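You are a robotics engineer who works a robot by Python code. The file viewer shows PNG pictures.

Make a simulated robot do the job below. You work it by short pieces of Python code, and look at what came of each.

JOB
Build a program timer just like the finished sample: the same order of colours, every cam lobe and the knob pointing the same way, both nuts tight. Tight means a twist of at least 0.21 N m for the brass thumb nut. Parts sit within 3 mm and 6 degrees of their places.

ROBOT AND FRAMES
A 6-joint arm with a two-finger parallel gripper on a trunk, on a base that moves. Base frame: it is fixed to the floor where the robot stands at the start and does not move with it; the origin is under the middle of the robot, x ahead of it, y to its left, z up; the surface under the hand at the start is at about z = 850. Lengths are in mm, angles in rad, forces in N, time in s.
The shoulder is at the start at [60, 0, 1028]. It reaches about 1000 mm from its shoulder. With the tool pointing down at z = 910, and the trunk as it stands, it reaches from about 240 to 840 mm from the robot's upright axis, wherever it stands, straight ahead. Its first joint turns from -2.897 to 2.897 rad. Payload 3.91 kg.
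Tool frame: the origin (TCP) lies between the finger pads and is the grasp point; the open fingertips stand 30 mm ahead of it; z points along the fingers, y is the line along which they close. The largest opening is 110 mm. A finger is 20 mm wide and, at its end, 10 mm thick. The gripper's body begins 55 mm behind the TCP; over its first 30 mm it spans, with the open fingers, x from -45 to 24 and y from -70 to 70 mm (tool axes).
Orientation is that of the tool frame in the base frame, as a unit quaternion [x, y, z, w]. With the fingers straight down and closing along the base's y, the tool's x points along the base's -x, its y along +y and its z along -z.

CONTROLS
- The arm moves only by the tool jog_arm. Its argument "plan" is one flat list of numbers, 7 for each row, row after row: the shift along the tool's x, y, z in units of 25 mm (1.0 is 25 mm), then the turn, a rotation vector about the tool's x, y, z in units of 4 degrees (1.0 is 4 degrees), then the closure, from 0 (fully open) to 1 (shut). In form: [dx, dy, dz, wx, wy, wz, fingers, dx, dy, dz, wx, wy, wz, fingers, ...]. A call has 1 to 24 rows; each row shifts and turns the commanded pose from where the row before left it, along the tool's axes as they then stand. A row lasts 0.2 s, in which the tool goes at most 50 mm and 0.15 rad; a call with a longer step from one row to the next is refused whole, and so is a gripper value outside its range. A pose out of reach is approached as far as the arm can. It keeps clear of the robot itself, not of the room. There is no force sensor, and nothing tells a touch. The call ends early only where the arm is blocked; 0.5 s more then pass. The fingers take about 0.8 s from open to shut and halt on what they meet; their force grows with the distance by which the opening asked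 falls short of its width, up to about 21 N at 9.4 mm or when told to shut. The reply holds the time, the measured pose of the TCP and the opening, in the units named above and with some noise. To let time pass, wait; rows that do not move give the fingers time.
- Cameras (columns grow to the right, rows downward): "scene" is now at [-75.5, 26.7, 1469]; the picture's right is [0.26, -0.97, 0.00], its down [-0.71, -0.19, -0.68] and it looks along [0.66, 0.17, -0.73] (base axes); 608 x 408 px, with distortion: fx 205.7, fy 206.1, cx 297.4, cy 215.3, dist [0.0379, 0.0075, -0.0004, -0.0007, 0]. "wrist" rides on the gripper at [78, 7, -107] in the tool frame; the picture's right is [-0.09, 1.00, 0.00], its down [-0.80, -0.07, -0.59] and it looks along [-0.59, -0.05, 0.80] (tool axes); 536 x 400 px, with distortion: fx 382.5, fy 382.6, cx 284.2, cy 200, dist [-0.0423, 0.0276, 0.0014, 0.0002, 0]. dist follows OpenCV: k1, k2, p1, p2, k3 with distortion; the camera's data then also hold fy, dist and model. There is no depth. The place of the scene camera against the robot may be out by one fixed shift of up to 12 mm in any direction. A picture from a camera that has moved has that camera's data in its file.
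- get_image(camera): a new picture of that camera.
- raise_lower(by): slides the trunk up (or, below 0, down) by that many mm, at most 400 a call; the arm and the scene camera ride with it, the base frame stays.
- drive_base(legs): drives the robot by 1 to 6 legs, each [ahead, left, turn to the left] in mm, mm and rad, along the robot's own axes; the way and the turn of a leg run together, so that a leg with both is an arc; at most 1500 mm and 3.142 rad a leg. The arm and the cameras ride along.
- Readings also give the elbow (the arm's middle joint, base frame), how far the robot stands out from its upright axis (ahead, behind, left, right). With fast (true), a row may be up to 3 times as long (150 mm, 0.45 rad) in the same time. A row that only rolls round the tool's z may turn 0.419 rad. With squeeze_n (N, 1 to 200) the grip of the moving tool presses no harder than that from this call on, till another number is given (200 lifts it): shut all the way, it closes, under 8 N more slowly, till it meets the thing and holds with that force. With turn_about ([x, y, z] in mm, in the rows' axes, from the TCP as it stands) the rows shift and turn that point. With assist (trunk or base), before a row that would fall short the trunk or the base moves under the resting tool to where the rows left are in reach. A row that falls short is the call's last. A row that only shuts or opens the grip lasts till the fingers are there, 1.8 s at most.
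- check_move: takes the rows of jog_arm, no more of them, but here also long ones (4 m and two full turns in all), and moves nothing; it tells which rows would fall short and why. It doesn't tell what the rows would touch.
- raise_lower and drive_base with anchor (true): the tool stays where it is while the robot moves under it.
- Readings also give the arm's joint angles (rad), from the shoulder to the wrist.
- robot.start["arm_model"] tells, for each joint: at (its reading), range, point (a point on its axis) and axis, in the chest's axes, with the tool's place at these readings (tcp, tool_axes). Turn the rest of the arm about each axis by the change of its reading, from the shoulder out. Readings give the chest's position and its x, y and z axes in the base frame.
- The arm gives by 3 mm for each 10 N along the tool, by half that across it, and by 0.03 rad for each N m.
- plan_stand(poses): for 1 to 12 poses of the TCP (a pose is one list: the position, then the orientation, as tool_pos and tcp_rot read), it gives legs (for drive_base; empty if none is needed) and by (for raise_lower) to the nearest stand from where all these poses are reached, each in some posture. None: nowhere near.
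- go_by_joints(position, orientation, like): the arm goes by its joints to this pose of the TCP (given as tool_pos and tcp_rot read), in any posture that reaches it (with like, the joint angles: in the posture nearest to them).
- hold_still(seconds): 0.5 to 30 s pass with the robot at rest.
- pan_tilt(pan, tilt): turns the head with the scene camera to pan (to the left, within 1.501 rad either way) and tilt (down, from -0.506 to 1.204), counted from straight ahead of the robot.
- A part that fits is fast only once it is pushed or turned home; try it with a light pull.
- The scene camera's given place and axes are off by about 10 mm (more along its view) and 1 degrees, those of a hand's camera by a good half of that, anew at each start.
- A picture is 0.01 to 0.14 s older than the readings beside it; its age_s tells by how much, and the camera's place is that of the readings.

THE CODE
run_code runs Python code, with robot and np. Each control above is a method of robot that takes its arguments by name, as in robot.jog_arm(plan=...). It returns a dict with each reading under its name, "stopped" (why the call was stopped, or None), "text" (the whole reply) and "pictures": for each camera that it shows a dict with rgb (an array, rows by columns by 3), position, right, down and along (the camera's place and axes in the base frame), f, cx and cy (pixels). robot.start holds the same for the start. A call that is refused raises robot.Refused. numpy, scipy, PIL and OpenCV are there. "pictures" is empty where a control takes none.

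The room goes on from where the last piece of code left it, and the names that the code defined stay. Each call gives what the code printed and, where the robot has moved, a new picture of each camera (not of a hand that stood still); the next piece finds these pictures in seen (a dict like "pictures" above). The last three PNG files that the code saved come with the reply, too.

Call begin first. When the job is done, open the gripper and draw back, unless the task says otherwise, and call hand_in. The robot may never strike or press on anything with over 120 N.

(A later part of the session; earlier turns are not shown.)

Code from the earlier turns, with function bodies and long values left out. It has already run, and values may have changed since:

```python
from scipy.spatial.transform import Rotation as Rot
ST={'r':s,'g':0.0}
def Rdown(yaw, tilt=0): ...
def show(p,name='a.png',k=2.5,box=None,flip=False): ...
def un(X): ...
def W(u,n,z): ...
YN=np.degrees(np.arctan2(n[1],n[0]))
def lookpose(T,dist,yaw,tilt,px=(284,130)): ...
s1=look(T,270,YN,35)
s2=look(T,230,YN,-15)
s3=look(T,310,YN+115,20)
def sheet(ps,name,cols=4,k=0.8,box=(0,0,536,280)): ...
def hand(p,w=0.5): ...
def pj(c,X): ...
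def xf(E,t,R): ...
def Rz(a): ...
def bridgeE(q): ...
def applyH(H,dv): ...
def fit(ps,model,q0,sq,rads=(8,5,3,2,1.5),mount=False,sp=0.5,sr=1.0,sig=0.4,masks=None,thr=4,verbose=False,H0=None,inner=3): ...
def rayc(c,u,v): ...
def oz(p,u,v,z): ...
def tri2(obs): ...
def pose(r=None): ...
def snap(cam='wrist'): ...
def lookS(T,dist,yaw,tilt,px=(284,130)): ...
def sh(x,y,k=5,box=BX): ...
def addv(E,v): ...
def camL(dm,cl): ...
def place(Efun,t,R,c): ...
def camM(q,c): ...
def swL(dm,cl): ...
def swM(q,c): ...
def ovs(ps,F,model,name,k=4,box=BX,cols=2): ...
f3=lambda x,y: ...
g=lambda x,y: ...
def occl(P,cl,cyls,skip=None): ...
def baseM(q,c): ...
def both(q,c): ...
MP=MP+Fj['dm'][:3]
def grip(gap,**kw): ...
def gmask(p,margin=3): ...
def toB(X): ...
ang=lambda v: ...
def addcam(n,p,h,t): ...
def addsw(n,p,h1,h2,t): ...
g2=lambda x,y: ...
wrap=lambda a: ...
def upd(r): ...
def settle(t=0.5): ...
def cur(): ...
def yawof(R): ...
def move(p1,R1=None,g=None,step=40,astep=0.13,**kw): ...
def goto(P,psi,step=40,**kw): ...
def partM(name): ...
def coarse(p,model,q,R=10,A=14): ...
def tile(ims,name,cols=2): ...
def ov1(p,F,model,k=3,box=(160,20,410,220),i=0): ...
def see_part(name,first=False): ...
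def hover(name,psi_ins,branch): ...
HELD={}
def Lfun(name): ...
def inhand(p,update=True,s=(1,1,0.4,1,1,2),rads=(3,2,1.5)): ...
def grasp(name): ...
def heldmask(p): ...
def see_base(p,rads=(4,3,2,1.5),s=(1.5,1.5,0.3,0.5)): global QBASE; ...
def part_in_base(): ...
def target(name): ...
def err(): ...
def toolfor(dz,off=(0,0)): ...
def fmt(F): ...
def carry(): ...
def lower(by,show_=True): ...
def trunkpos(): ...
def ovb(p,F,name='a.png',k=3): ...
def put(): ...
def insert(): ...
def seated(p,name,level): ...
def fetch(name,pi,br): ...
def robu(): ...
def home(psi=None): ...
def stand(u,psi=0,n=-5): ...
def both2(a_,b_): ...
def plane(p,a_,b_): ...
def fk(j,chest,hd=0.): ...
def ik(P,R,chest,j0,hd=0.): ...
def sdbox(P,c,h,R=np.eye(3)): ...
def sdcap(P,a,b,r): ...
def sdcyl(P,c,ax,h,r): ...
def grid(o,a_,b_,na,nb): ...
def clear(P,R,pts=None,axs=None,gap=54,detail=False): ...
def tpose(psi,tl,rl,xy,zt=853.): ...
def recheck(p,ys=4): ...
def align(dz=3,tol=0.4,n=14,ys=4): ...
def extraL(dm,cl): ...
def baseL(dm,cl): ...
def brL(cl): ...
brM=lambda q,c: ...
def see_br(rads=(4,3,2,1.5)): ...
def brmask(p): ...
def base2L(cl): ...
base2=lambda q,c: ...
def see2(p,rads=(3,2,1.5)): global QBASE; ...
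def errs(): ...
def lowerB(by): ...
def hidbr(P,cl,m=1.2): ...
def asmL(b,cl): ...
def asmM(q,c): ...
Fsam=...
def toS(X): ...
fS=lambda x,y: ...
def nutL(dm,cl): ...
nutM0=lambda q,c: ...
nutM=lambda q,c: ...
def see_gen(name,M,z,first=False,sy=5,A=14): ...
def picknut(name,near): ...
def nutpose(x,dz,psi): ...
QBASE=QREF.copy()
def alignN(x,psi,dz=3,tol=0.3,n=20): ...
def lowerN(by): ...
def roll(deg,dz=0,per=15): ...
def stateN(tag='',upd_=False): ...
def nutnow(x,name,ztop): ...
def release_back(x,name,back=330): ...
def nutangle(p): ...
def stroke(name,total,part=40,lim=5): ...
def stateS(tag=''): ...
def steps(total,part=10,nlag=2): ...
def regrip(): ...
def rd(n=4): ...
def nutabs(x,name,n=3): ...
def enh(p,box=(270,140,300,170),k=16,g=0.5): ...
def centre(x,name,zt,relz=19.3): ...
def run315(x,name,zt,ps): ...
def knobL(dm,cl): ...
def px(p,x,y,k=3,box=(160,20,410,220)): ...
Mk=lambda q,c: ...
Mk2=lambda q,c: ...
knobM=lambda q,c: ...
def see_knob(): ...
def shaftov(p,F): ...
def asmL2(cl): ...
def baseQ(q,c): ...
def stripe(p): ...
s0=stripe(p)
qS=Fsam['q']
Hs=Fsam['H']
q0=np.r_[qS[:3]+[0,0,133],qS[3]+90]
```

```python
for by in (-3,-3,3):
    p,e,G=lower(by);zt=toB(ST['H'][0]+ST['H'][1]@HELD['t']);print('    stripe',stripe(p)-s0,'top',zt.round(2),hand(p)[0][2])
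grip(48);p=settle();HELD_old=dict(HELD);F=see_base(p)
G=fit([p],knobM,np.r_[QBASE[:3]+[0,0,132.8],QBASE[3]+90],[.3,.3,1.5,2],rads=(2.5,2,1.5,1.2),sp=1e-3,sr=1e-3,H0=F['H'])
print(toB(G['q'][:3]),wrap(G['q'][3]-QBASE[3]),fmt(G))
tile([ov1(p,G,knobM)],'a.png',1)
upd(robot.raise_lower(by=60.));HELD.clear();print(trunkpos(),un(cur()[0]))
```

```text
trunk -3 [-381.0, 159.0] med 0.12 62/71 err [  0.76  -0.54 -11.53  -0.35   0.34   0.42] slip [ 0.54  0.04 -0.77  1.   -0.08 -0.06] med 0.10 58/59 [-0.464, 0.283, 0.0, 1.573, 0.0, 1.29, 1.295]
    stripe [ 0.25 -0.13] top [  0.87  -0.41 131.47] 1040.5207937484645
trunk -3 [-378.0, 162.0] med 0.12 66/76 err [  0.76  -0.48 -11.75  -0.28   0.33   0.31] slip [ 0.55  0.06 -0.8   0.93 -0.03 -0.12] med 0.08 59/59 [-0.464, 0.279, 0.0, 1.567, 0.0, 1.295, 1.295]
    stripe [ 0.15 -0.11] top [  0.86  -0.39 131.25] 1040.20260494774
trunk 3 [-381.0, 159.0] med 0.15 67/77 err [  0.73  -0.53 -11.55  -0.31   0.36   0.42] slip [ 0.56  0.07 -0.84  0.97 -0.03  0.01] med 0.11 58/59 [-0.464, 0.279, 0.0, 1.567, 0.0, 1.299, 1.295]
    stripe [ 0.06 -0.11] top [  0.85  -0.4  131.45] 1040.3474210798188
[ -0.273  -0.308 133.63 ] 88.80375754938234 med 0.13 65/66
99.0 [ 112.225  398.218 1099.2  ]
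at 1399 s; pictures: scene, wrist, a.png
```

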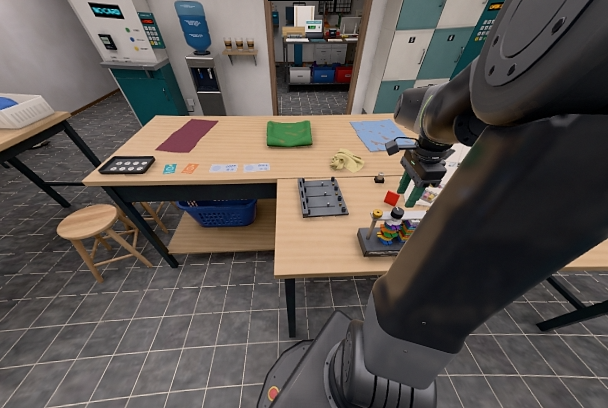

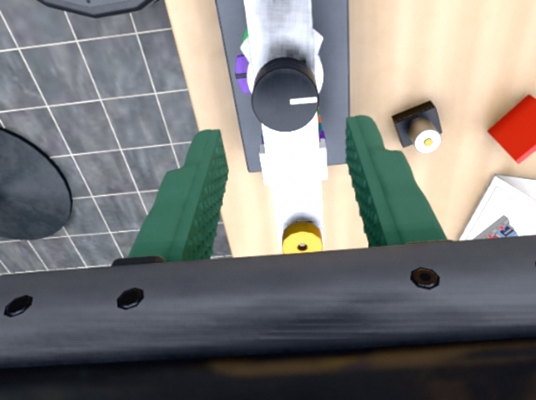

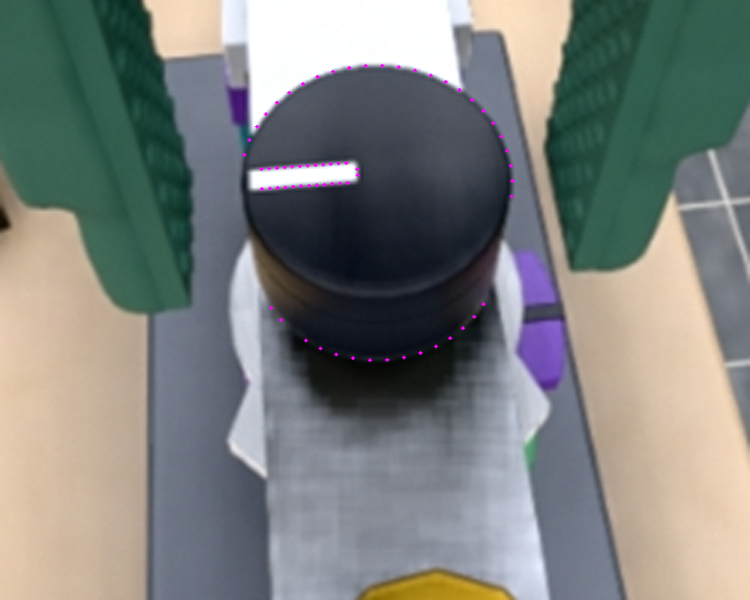

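```python
ST['g']=0
goto(cur()[0]+[0,0,15],0)
T=QBASE[:3]+Rz(QBASE[3])@[22,0,60]
P,R=lookpose(T,290,YN,28,(284,130));print(un(P).round(),un(P+R[:,2]*30).round(),un(P+R@MP).round())
p0,R0=cur();r=robot.check_move(plan=[float(x) for x in np.r_[R0.T@(P-p0)/25,np.degrees(Rot.from_matrix(R0.T@R).as_rotvec())/4,0]]);print(r['text'][:300])
if r['text'].startswith('every'):
    move(np.r_[P[:2],1115],Rdown(YN,14));move(P,R,step=20);f1=settle();show(f1,'a.png',k=3,box=(40,0,520,280),flip=True)
```

```text
[ 129.  281. 1061.] [ 129.  295. 1035.] [ 122.  165. 1122.]
every row is in reach
at 1405 s; pictures: scene, wrist, a.png
```

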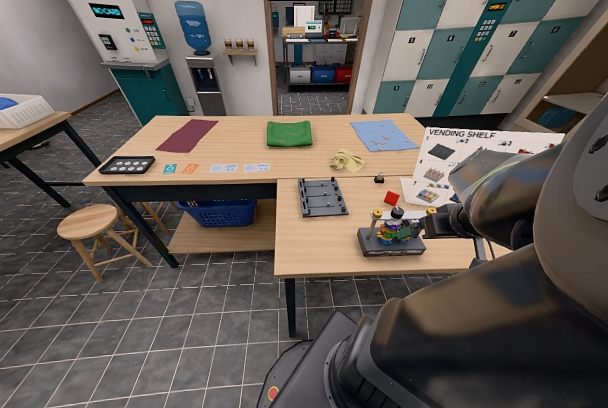

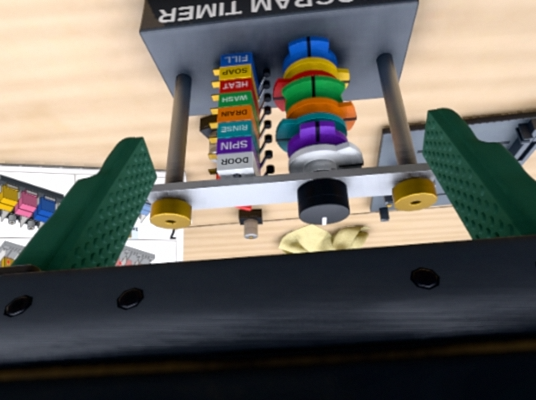

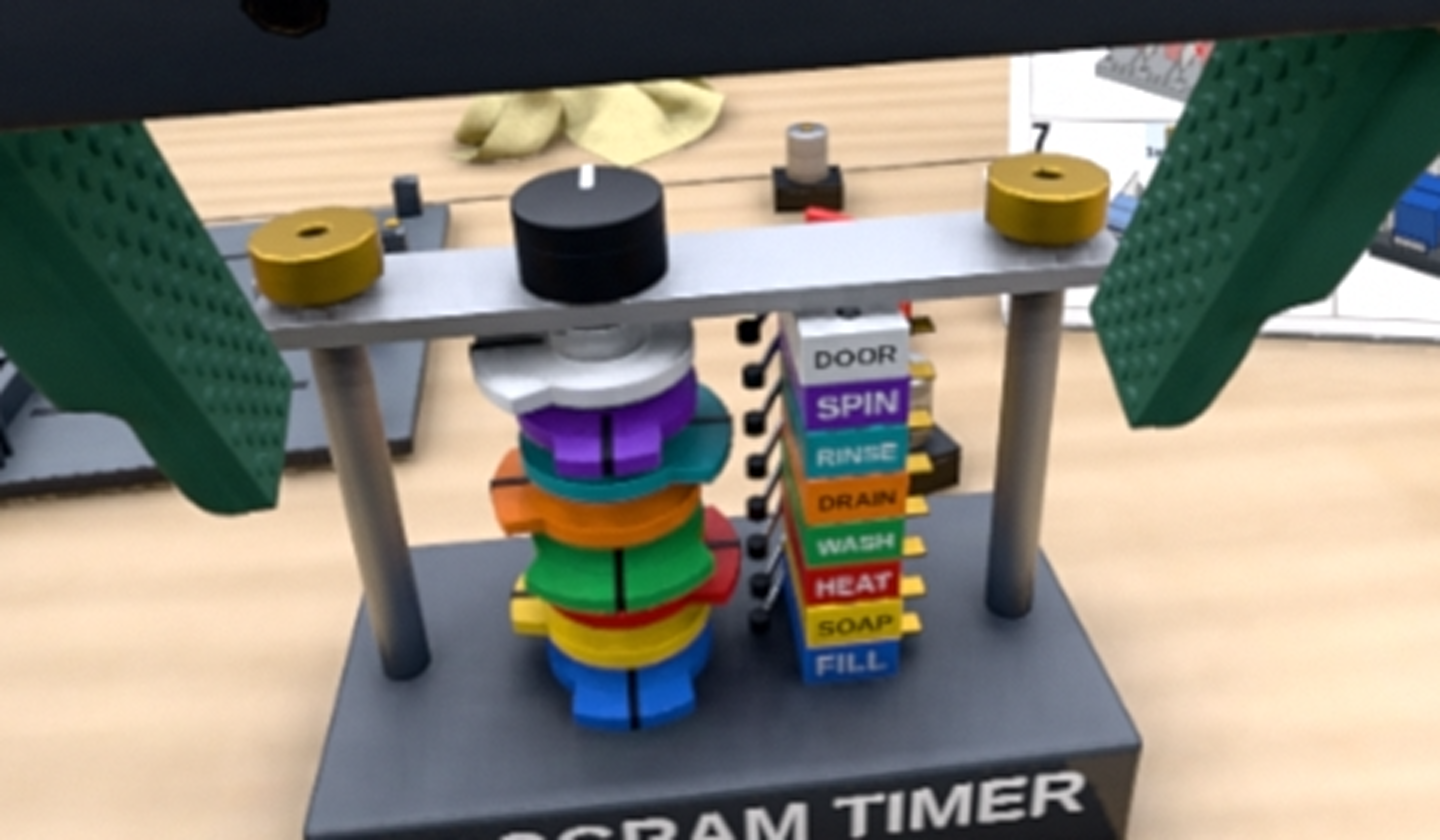

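```python
move(np.r_[P[:2],1115],Rdown(YN,14));move(W(130,380,1140),Rdown(YN));ST['psi']=0
hp,hR=Fsam['H'][0];Rr=Rz(QBASE[3]-Fsam['q'][3])
Pb=QBASE[:3]+Rr@(hp-Fsam['q'][:3]);Rb=Rr@hR
print('tcp',un(Pb).round(),'tips',[un(Pb+Rb@[0,s*60,30]).round() for s in(1,-1)],'cam',un(Pb+Rb@MP).round(),'wrist',un(Pb-Rb[:,2]*250).round(),yawof(Rb),np.degrees(np.arccos(-Rb[2,2])))
def chk(seq):
    p0,R0=cur();pl=[]
    for P_,R_ in seq:
        pl+=list(np.r_[R0.T@(P_-p0)/25,np.degrees(Rot.from_matrix(R0.T@R_).as_rotvec())/4,0]);p0,R0=P_,R_
    return robot.check_move(plan=[float(x) for x in pl])['text'][:500]
print(chk([(W(130,450,1140),Rdown(YN-90)),(W(130,500,1140),Rdown(YN-178)),(Pb+[0,0,60],Rb),(Pb,Rb)]))
```

```text
tcp [ 138.  521. 1037.] tips [array([ 199.,  507., 1012.]), array([  79.,  499., 1013.])] cam [ 137.  643. 1083.] wrist [ 129.  664. 1241.] -176.02217521304502 35.05144521394187
every row is in reach
at 1407 s; pictures: scene, wrist
```

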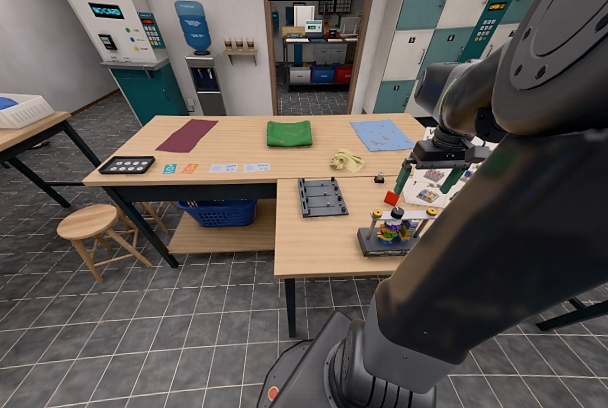

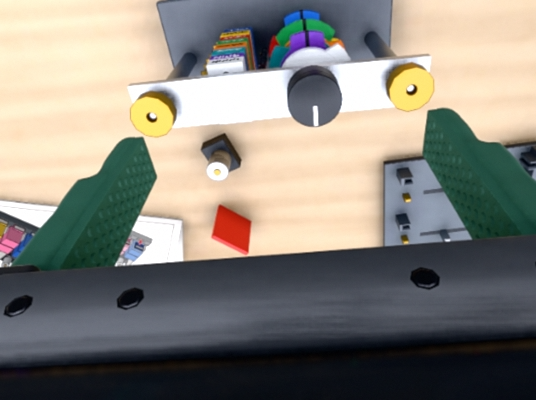

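```python
move(W(130,450,1140),Rdown(YN-90));move(W(130,500,1140),Rdown(YN-176));move(Pb+[0,0,70],Rb);move(Pb,Rb,step=20);f2=settle()
sheet([s1,f2],'a.png',cols=1,k=2.6,box=(60,0,500,270))
F=see_base(f2,rads=(6,4,3,2,1.5));print(fmt(F))
G=fit([f2],knobM,np.r_[QBASE[:3]+[0,0,132.8],QBASE[3]+90],[.3,.3,1.5,2],rads=(2.5,2,1.5,1.2),sp=1e-3,sr=1e-3,H0=F['H'])
print(toB(G['q'][:3]),wrap(G['q'][3]-QBASE[3]),fmt(G))
```

```text
med 0.49 255/358
[ -0.089   0.082 132.91 ] 89.19393315432569 med 0.19 71/73
at 1417 s; pictures: scene, wrist, a.png
```

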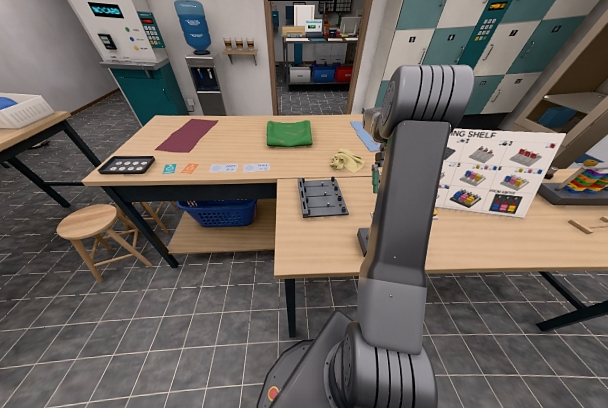

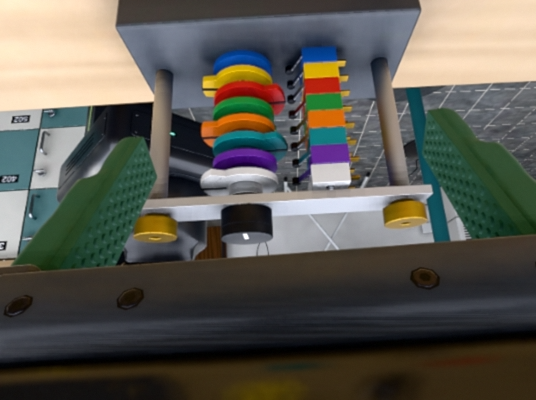

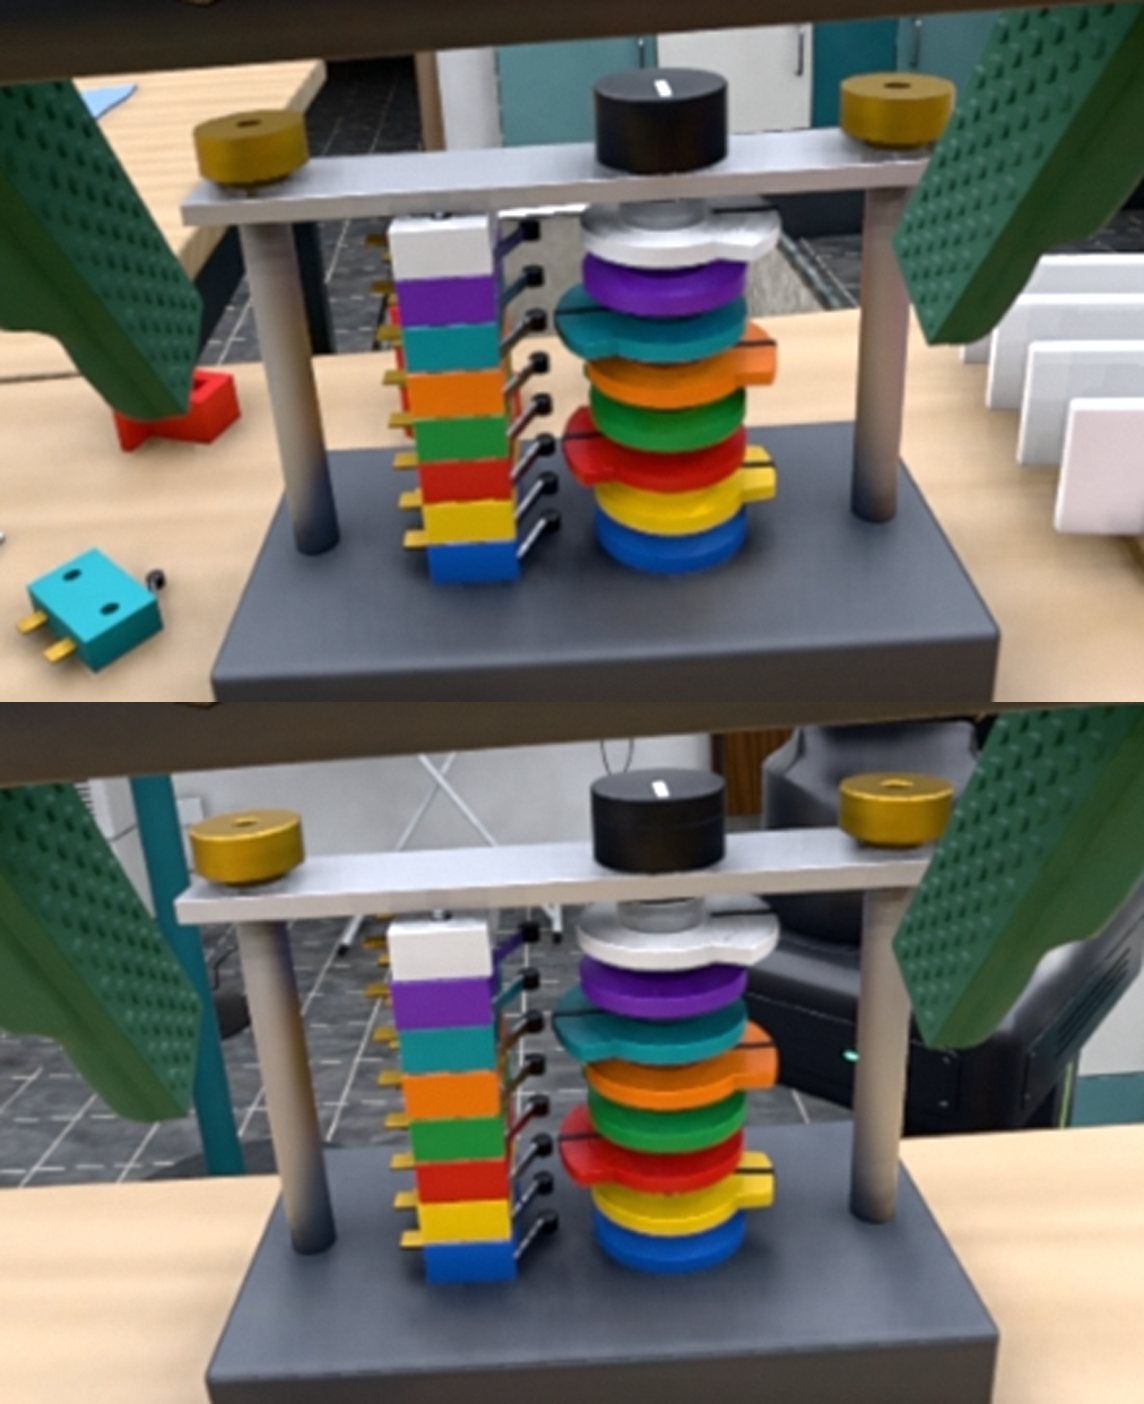

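```python
move(Pb+[0,0,80],Rb,step=25);move(W(110,500,1160),Rdown(YN-176));move(W(40,450,1170),Rdown(YN-90));move(W(-150,380,1180),Rdown(YN));ST['psi']=0
r=upd(robot.hold_still(seconds=2));print(r['finger_gap'],un(cur()[0]).round())
sc=robot.get_image(camera='scene')['pictures']['scene'];show(sc,'a.png',k=4,box=(260,110,600,290))
```

```text
time_s: 1418.1
tool_pos: [472.0, 261.4, 1095.2]
tcp_rot: [0.871, 0.388, -0.275, 0.12]
finger_gap: 110.4
joint angles: [-0.541, 0.826, 0.0, 0.888, -0.171, 2.014, 2.838]
elbow: [219.7, 216.5, 1355.6]
out of reach, approached as far as the arm can: row 4 (row 4: joint 5 at its end (1 is at the shoulder); short by 22.0 mm and 0.017 rad)
joints allow a turn about the tool's z of: [0.175, -5.76]
trunk travel left (down, up): [-441.0, 99.0]
robot x, y, heading: [-81.4, 64.3, 0.021]
stands out: [697.0, 280.0, 380.0, 280.0]
chest position: [-79.8, 64.8, 1024.9]
chest axes: [[0.9998, 0.0191, -0.0014], [-0.0191, 0.9998, -0.0011], [0.0014, 0.0011, 1.0]]
head pan, tilt: [0.7, 0.801]
Traceback (most recent call last):
  File "code134", line 1, in <module>
    move(Pb+[0,0,80],Rb,step=25);move(W(110,500,1160),Rdown(YN-176));move(W(40,450,1170),Rdown(YN-90));move(W(-150,380,1180),Rdown(YN));ST['psi']=0
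    ~~~~^^^^^^^^^^^^^^^^^^^^^^^^
  File "code29", line 14, in move
    if r['stopped'] or 'out of reach' in r['text']: print(r['text']); raise RuntimeError('move fell short')
                                                                      ^^^^^^^^^^^^^^^^^^^^^^^^^^^^^^^^^^^^^
RuntimeError: move fell short
at 1418 s; pictures: scene, wrist
```

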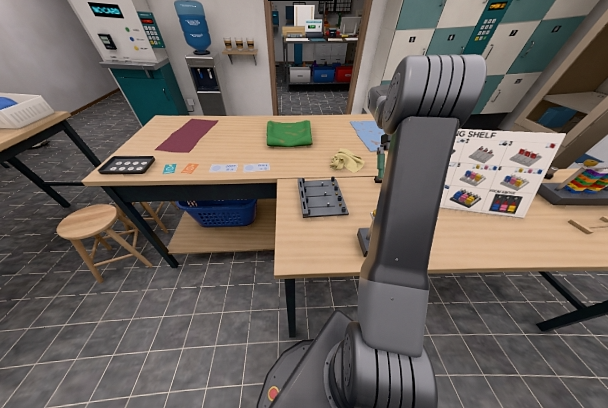

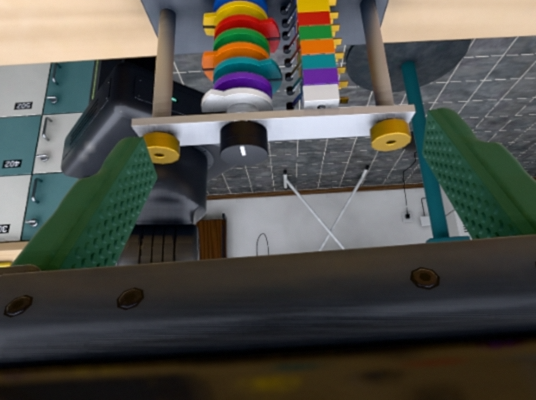

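```python
move(W(125,515,1110),Rdown(YN-176));move(W(110,500,1140),Rdown(YN-176));move(W(40,450,1150),Rdown(YN-90));move(W(-150,380,1150),Rdown(YN));ST['psi']=0
r=upd(robot.hold_still(seconds=2));print(r['finger_gap'],un(cur()[0]).round())
sc=robot.get_image(camera='scene')['pictures']['scene'];show(sc,'a.png',k=4,box=(260,110,600,290))
```

```text
110.4 [-150.  378. 1149.]
at 1429 s; pictures: scene, wrist, a.png
```

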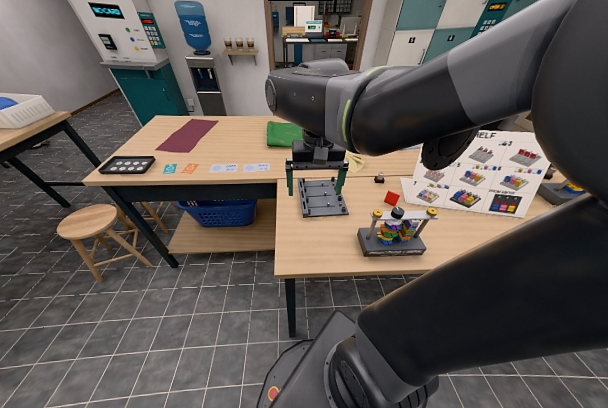

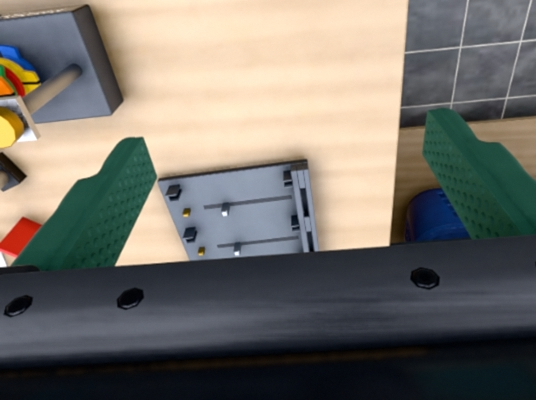

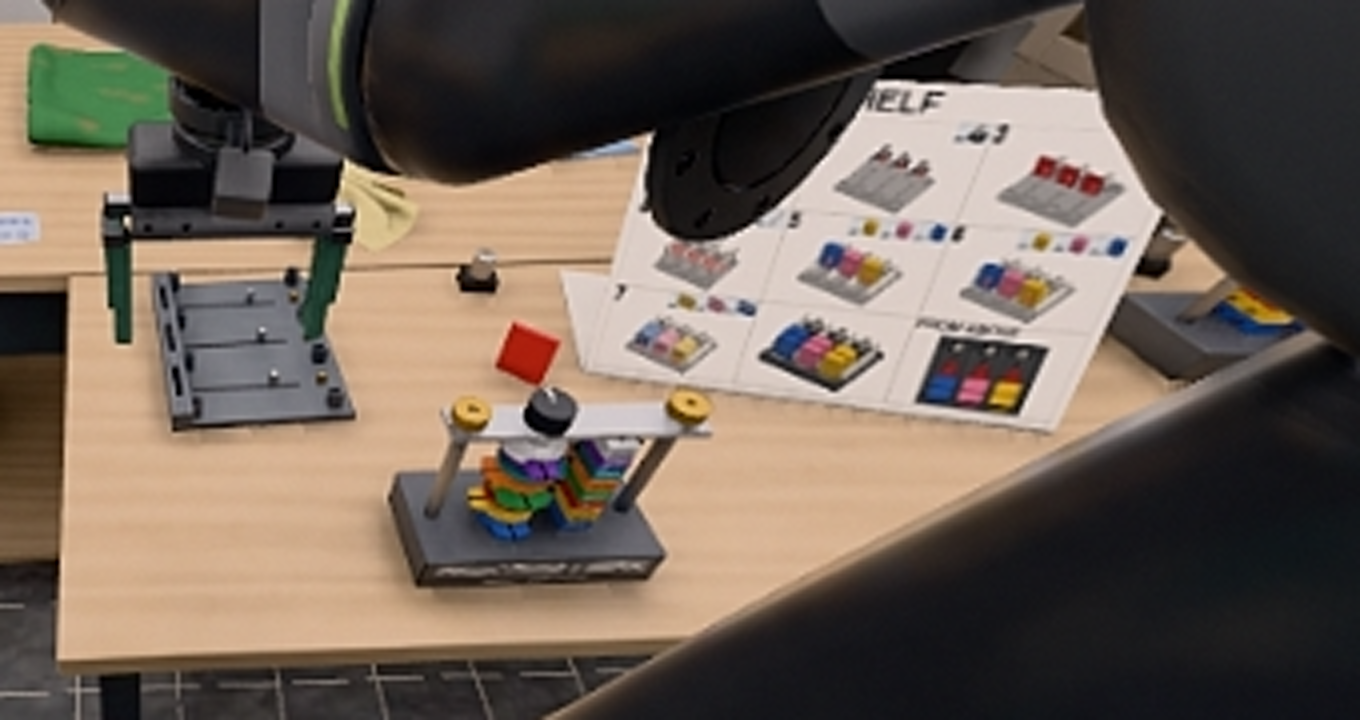

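Request:
hand_in()

```text
Handed in.
```

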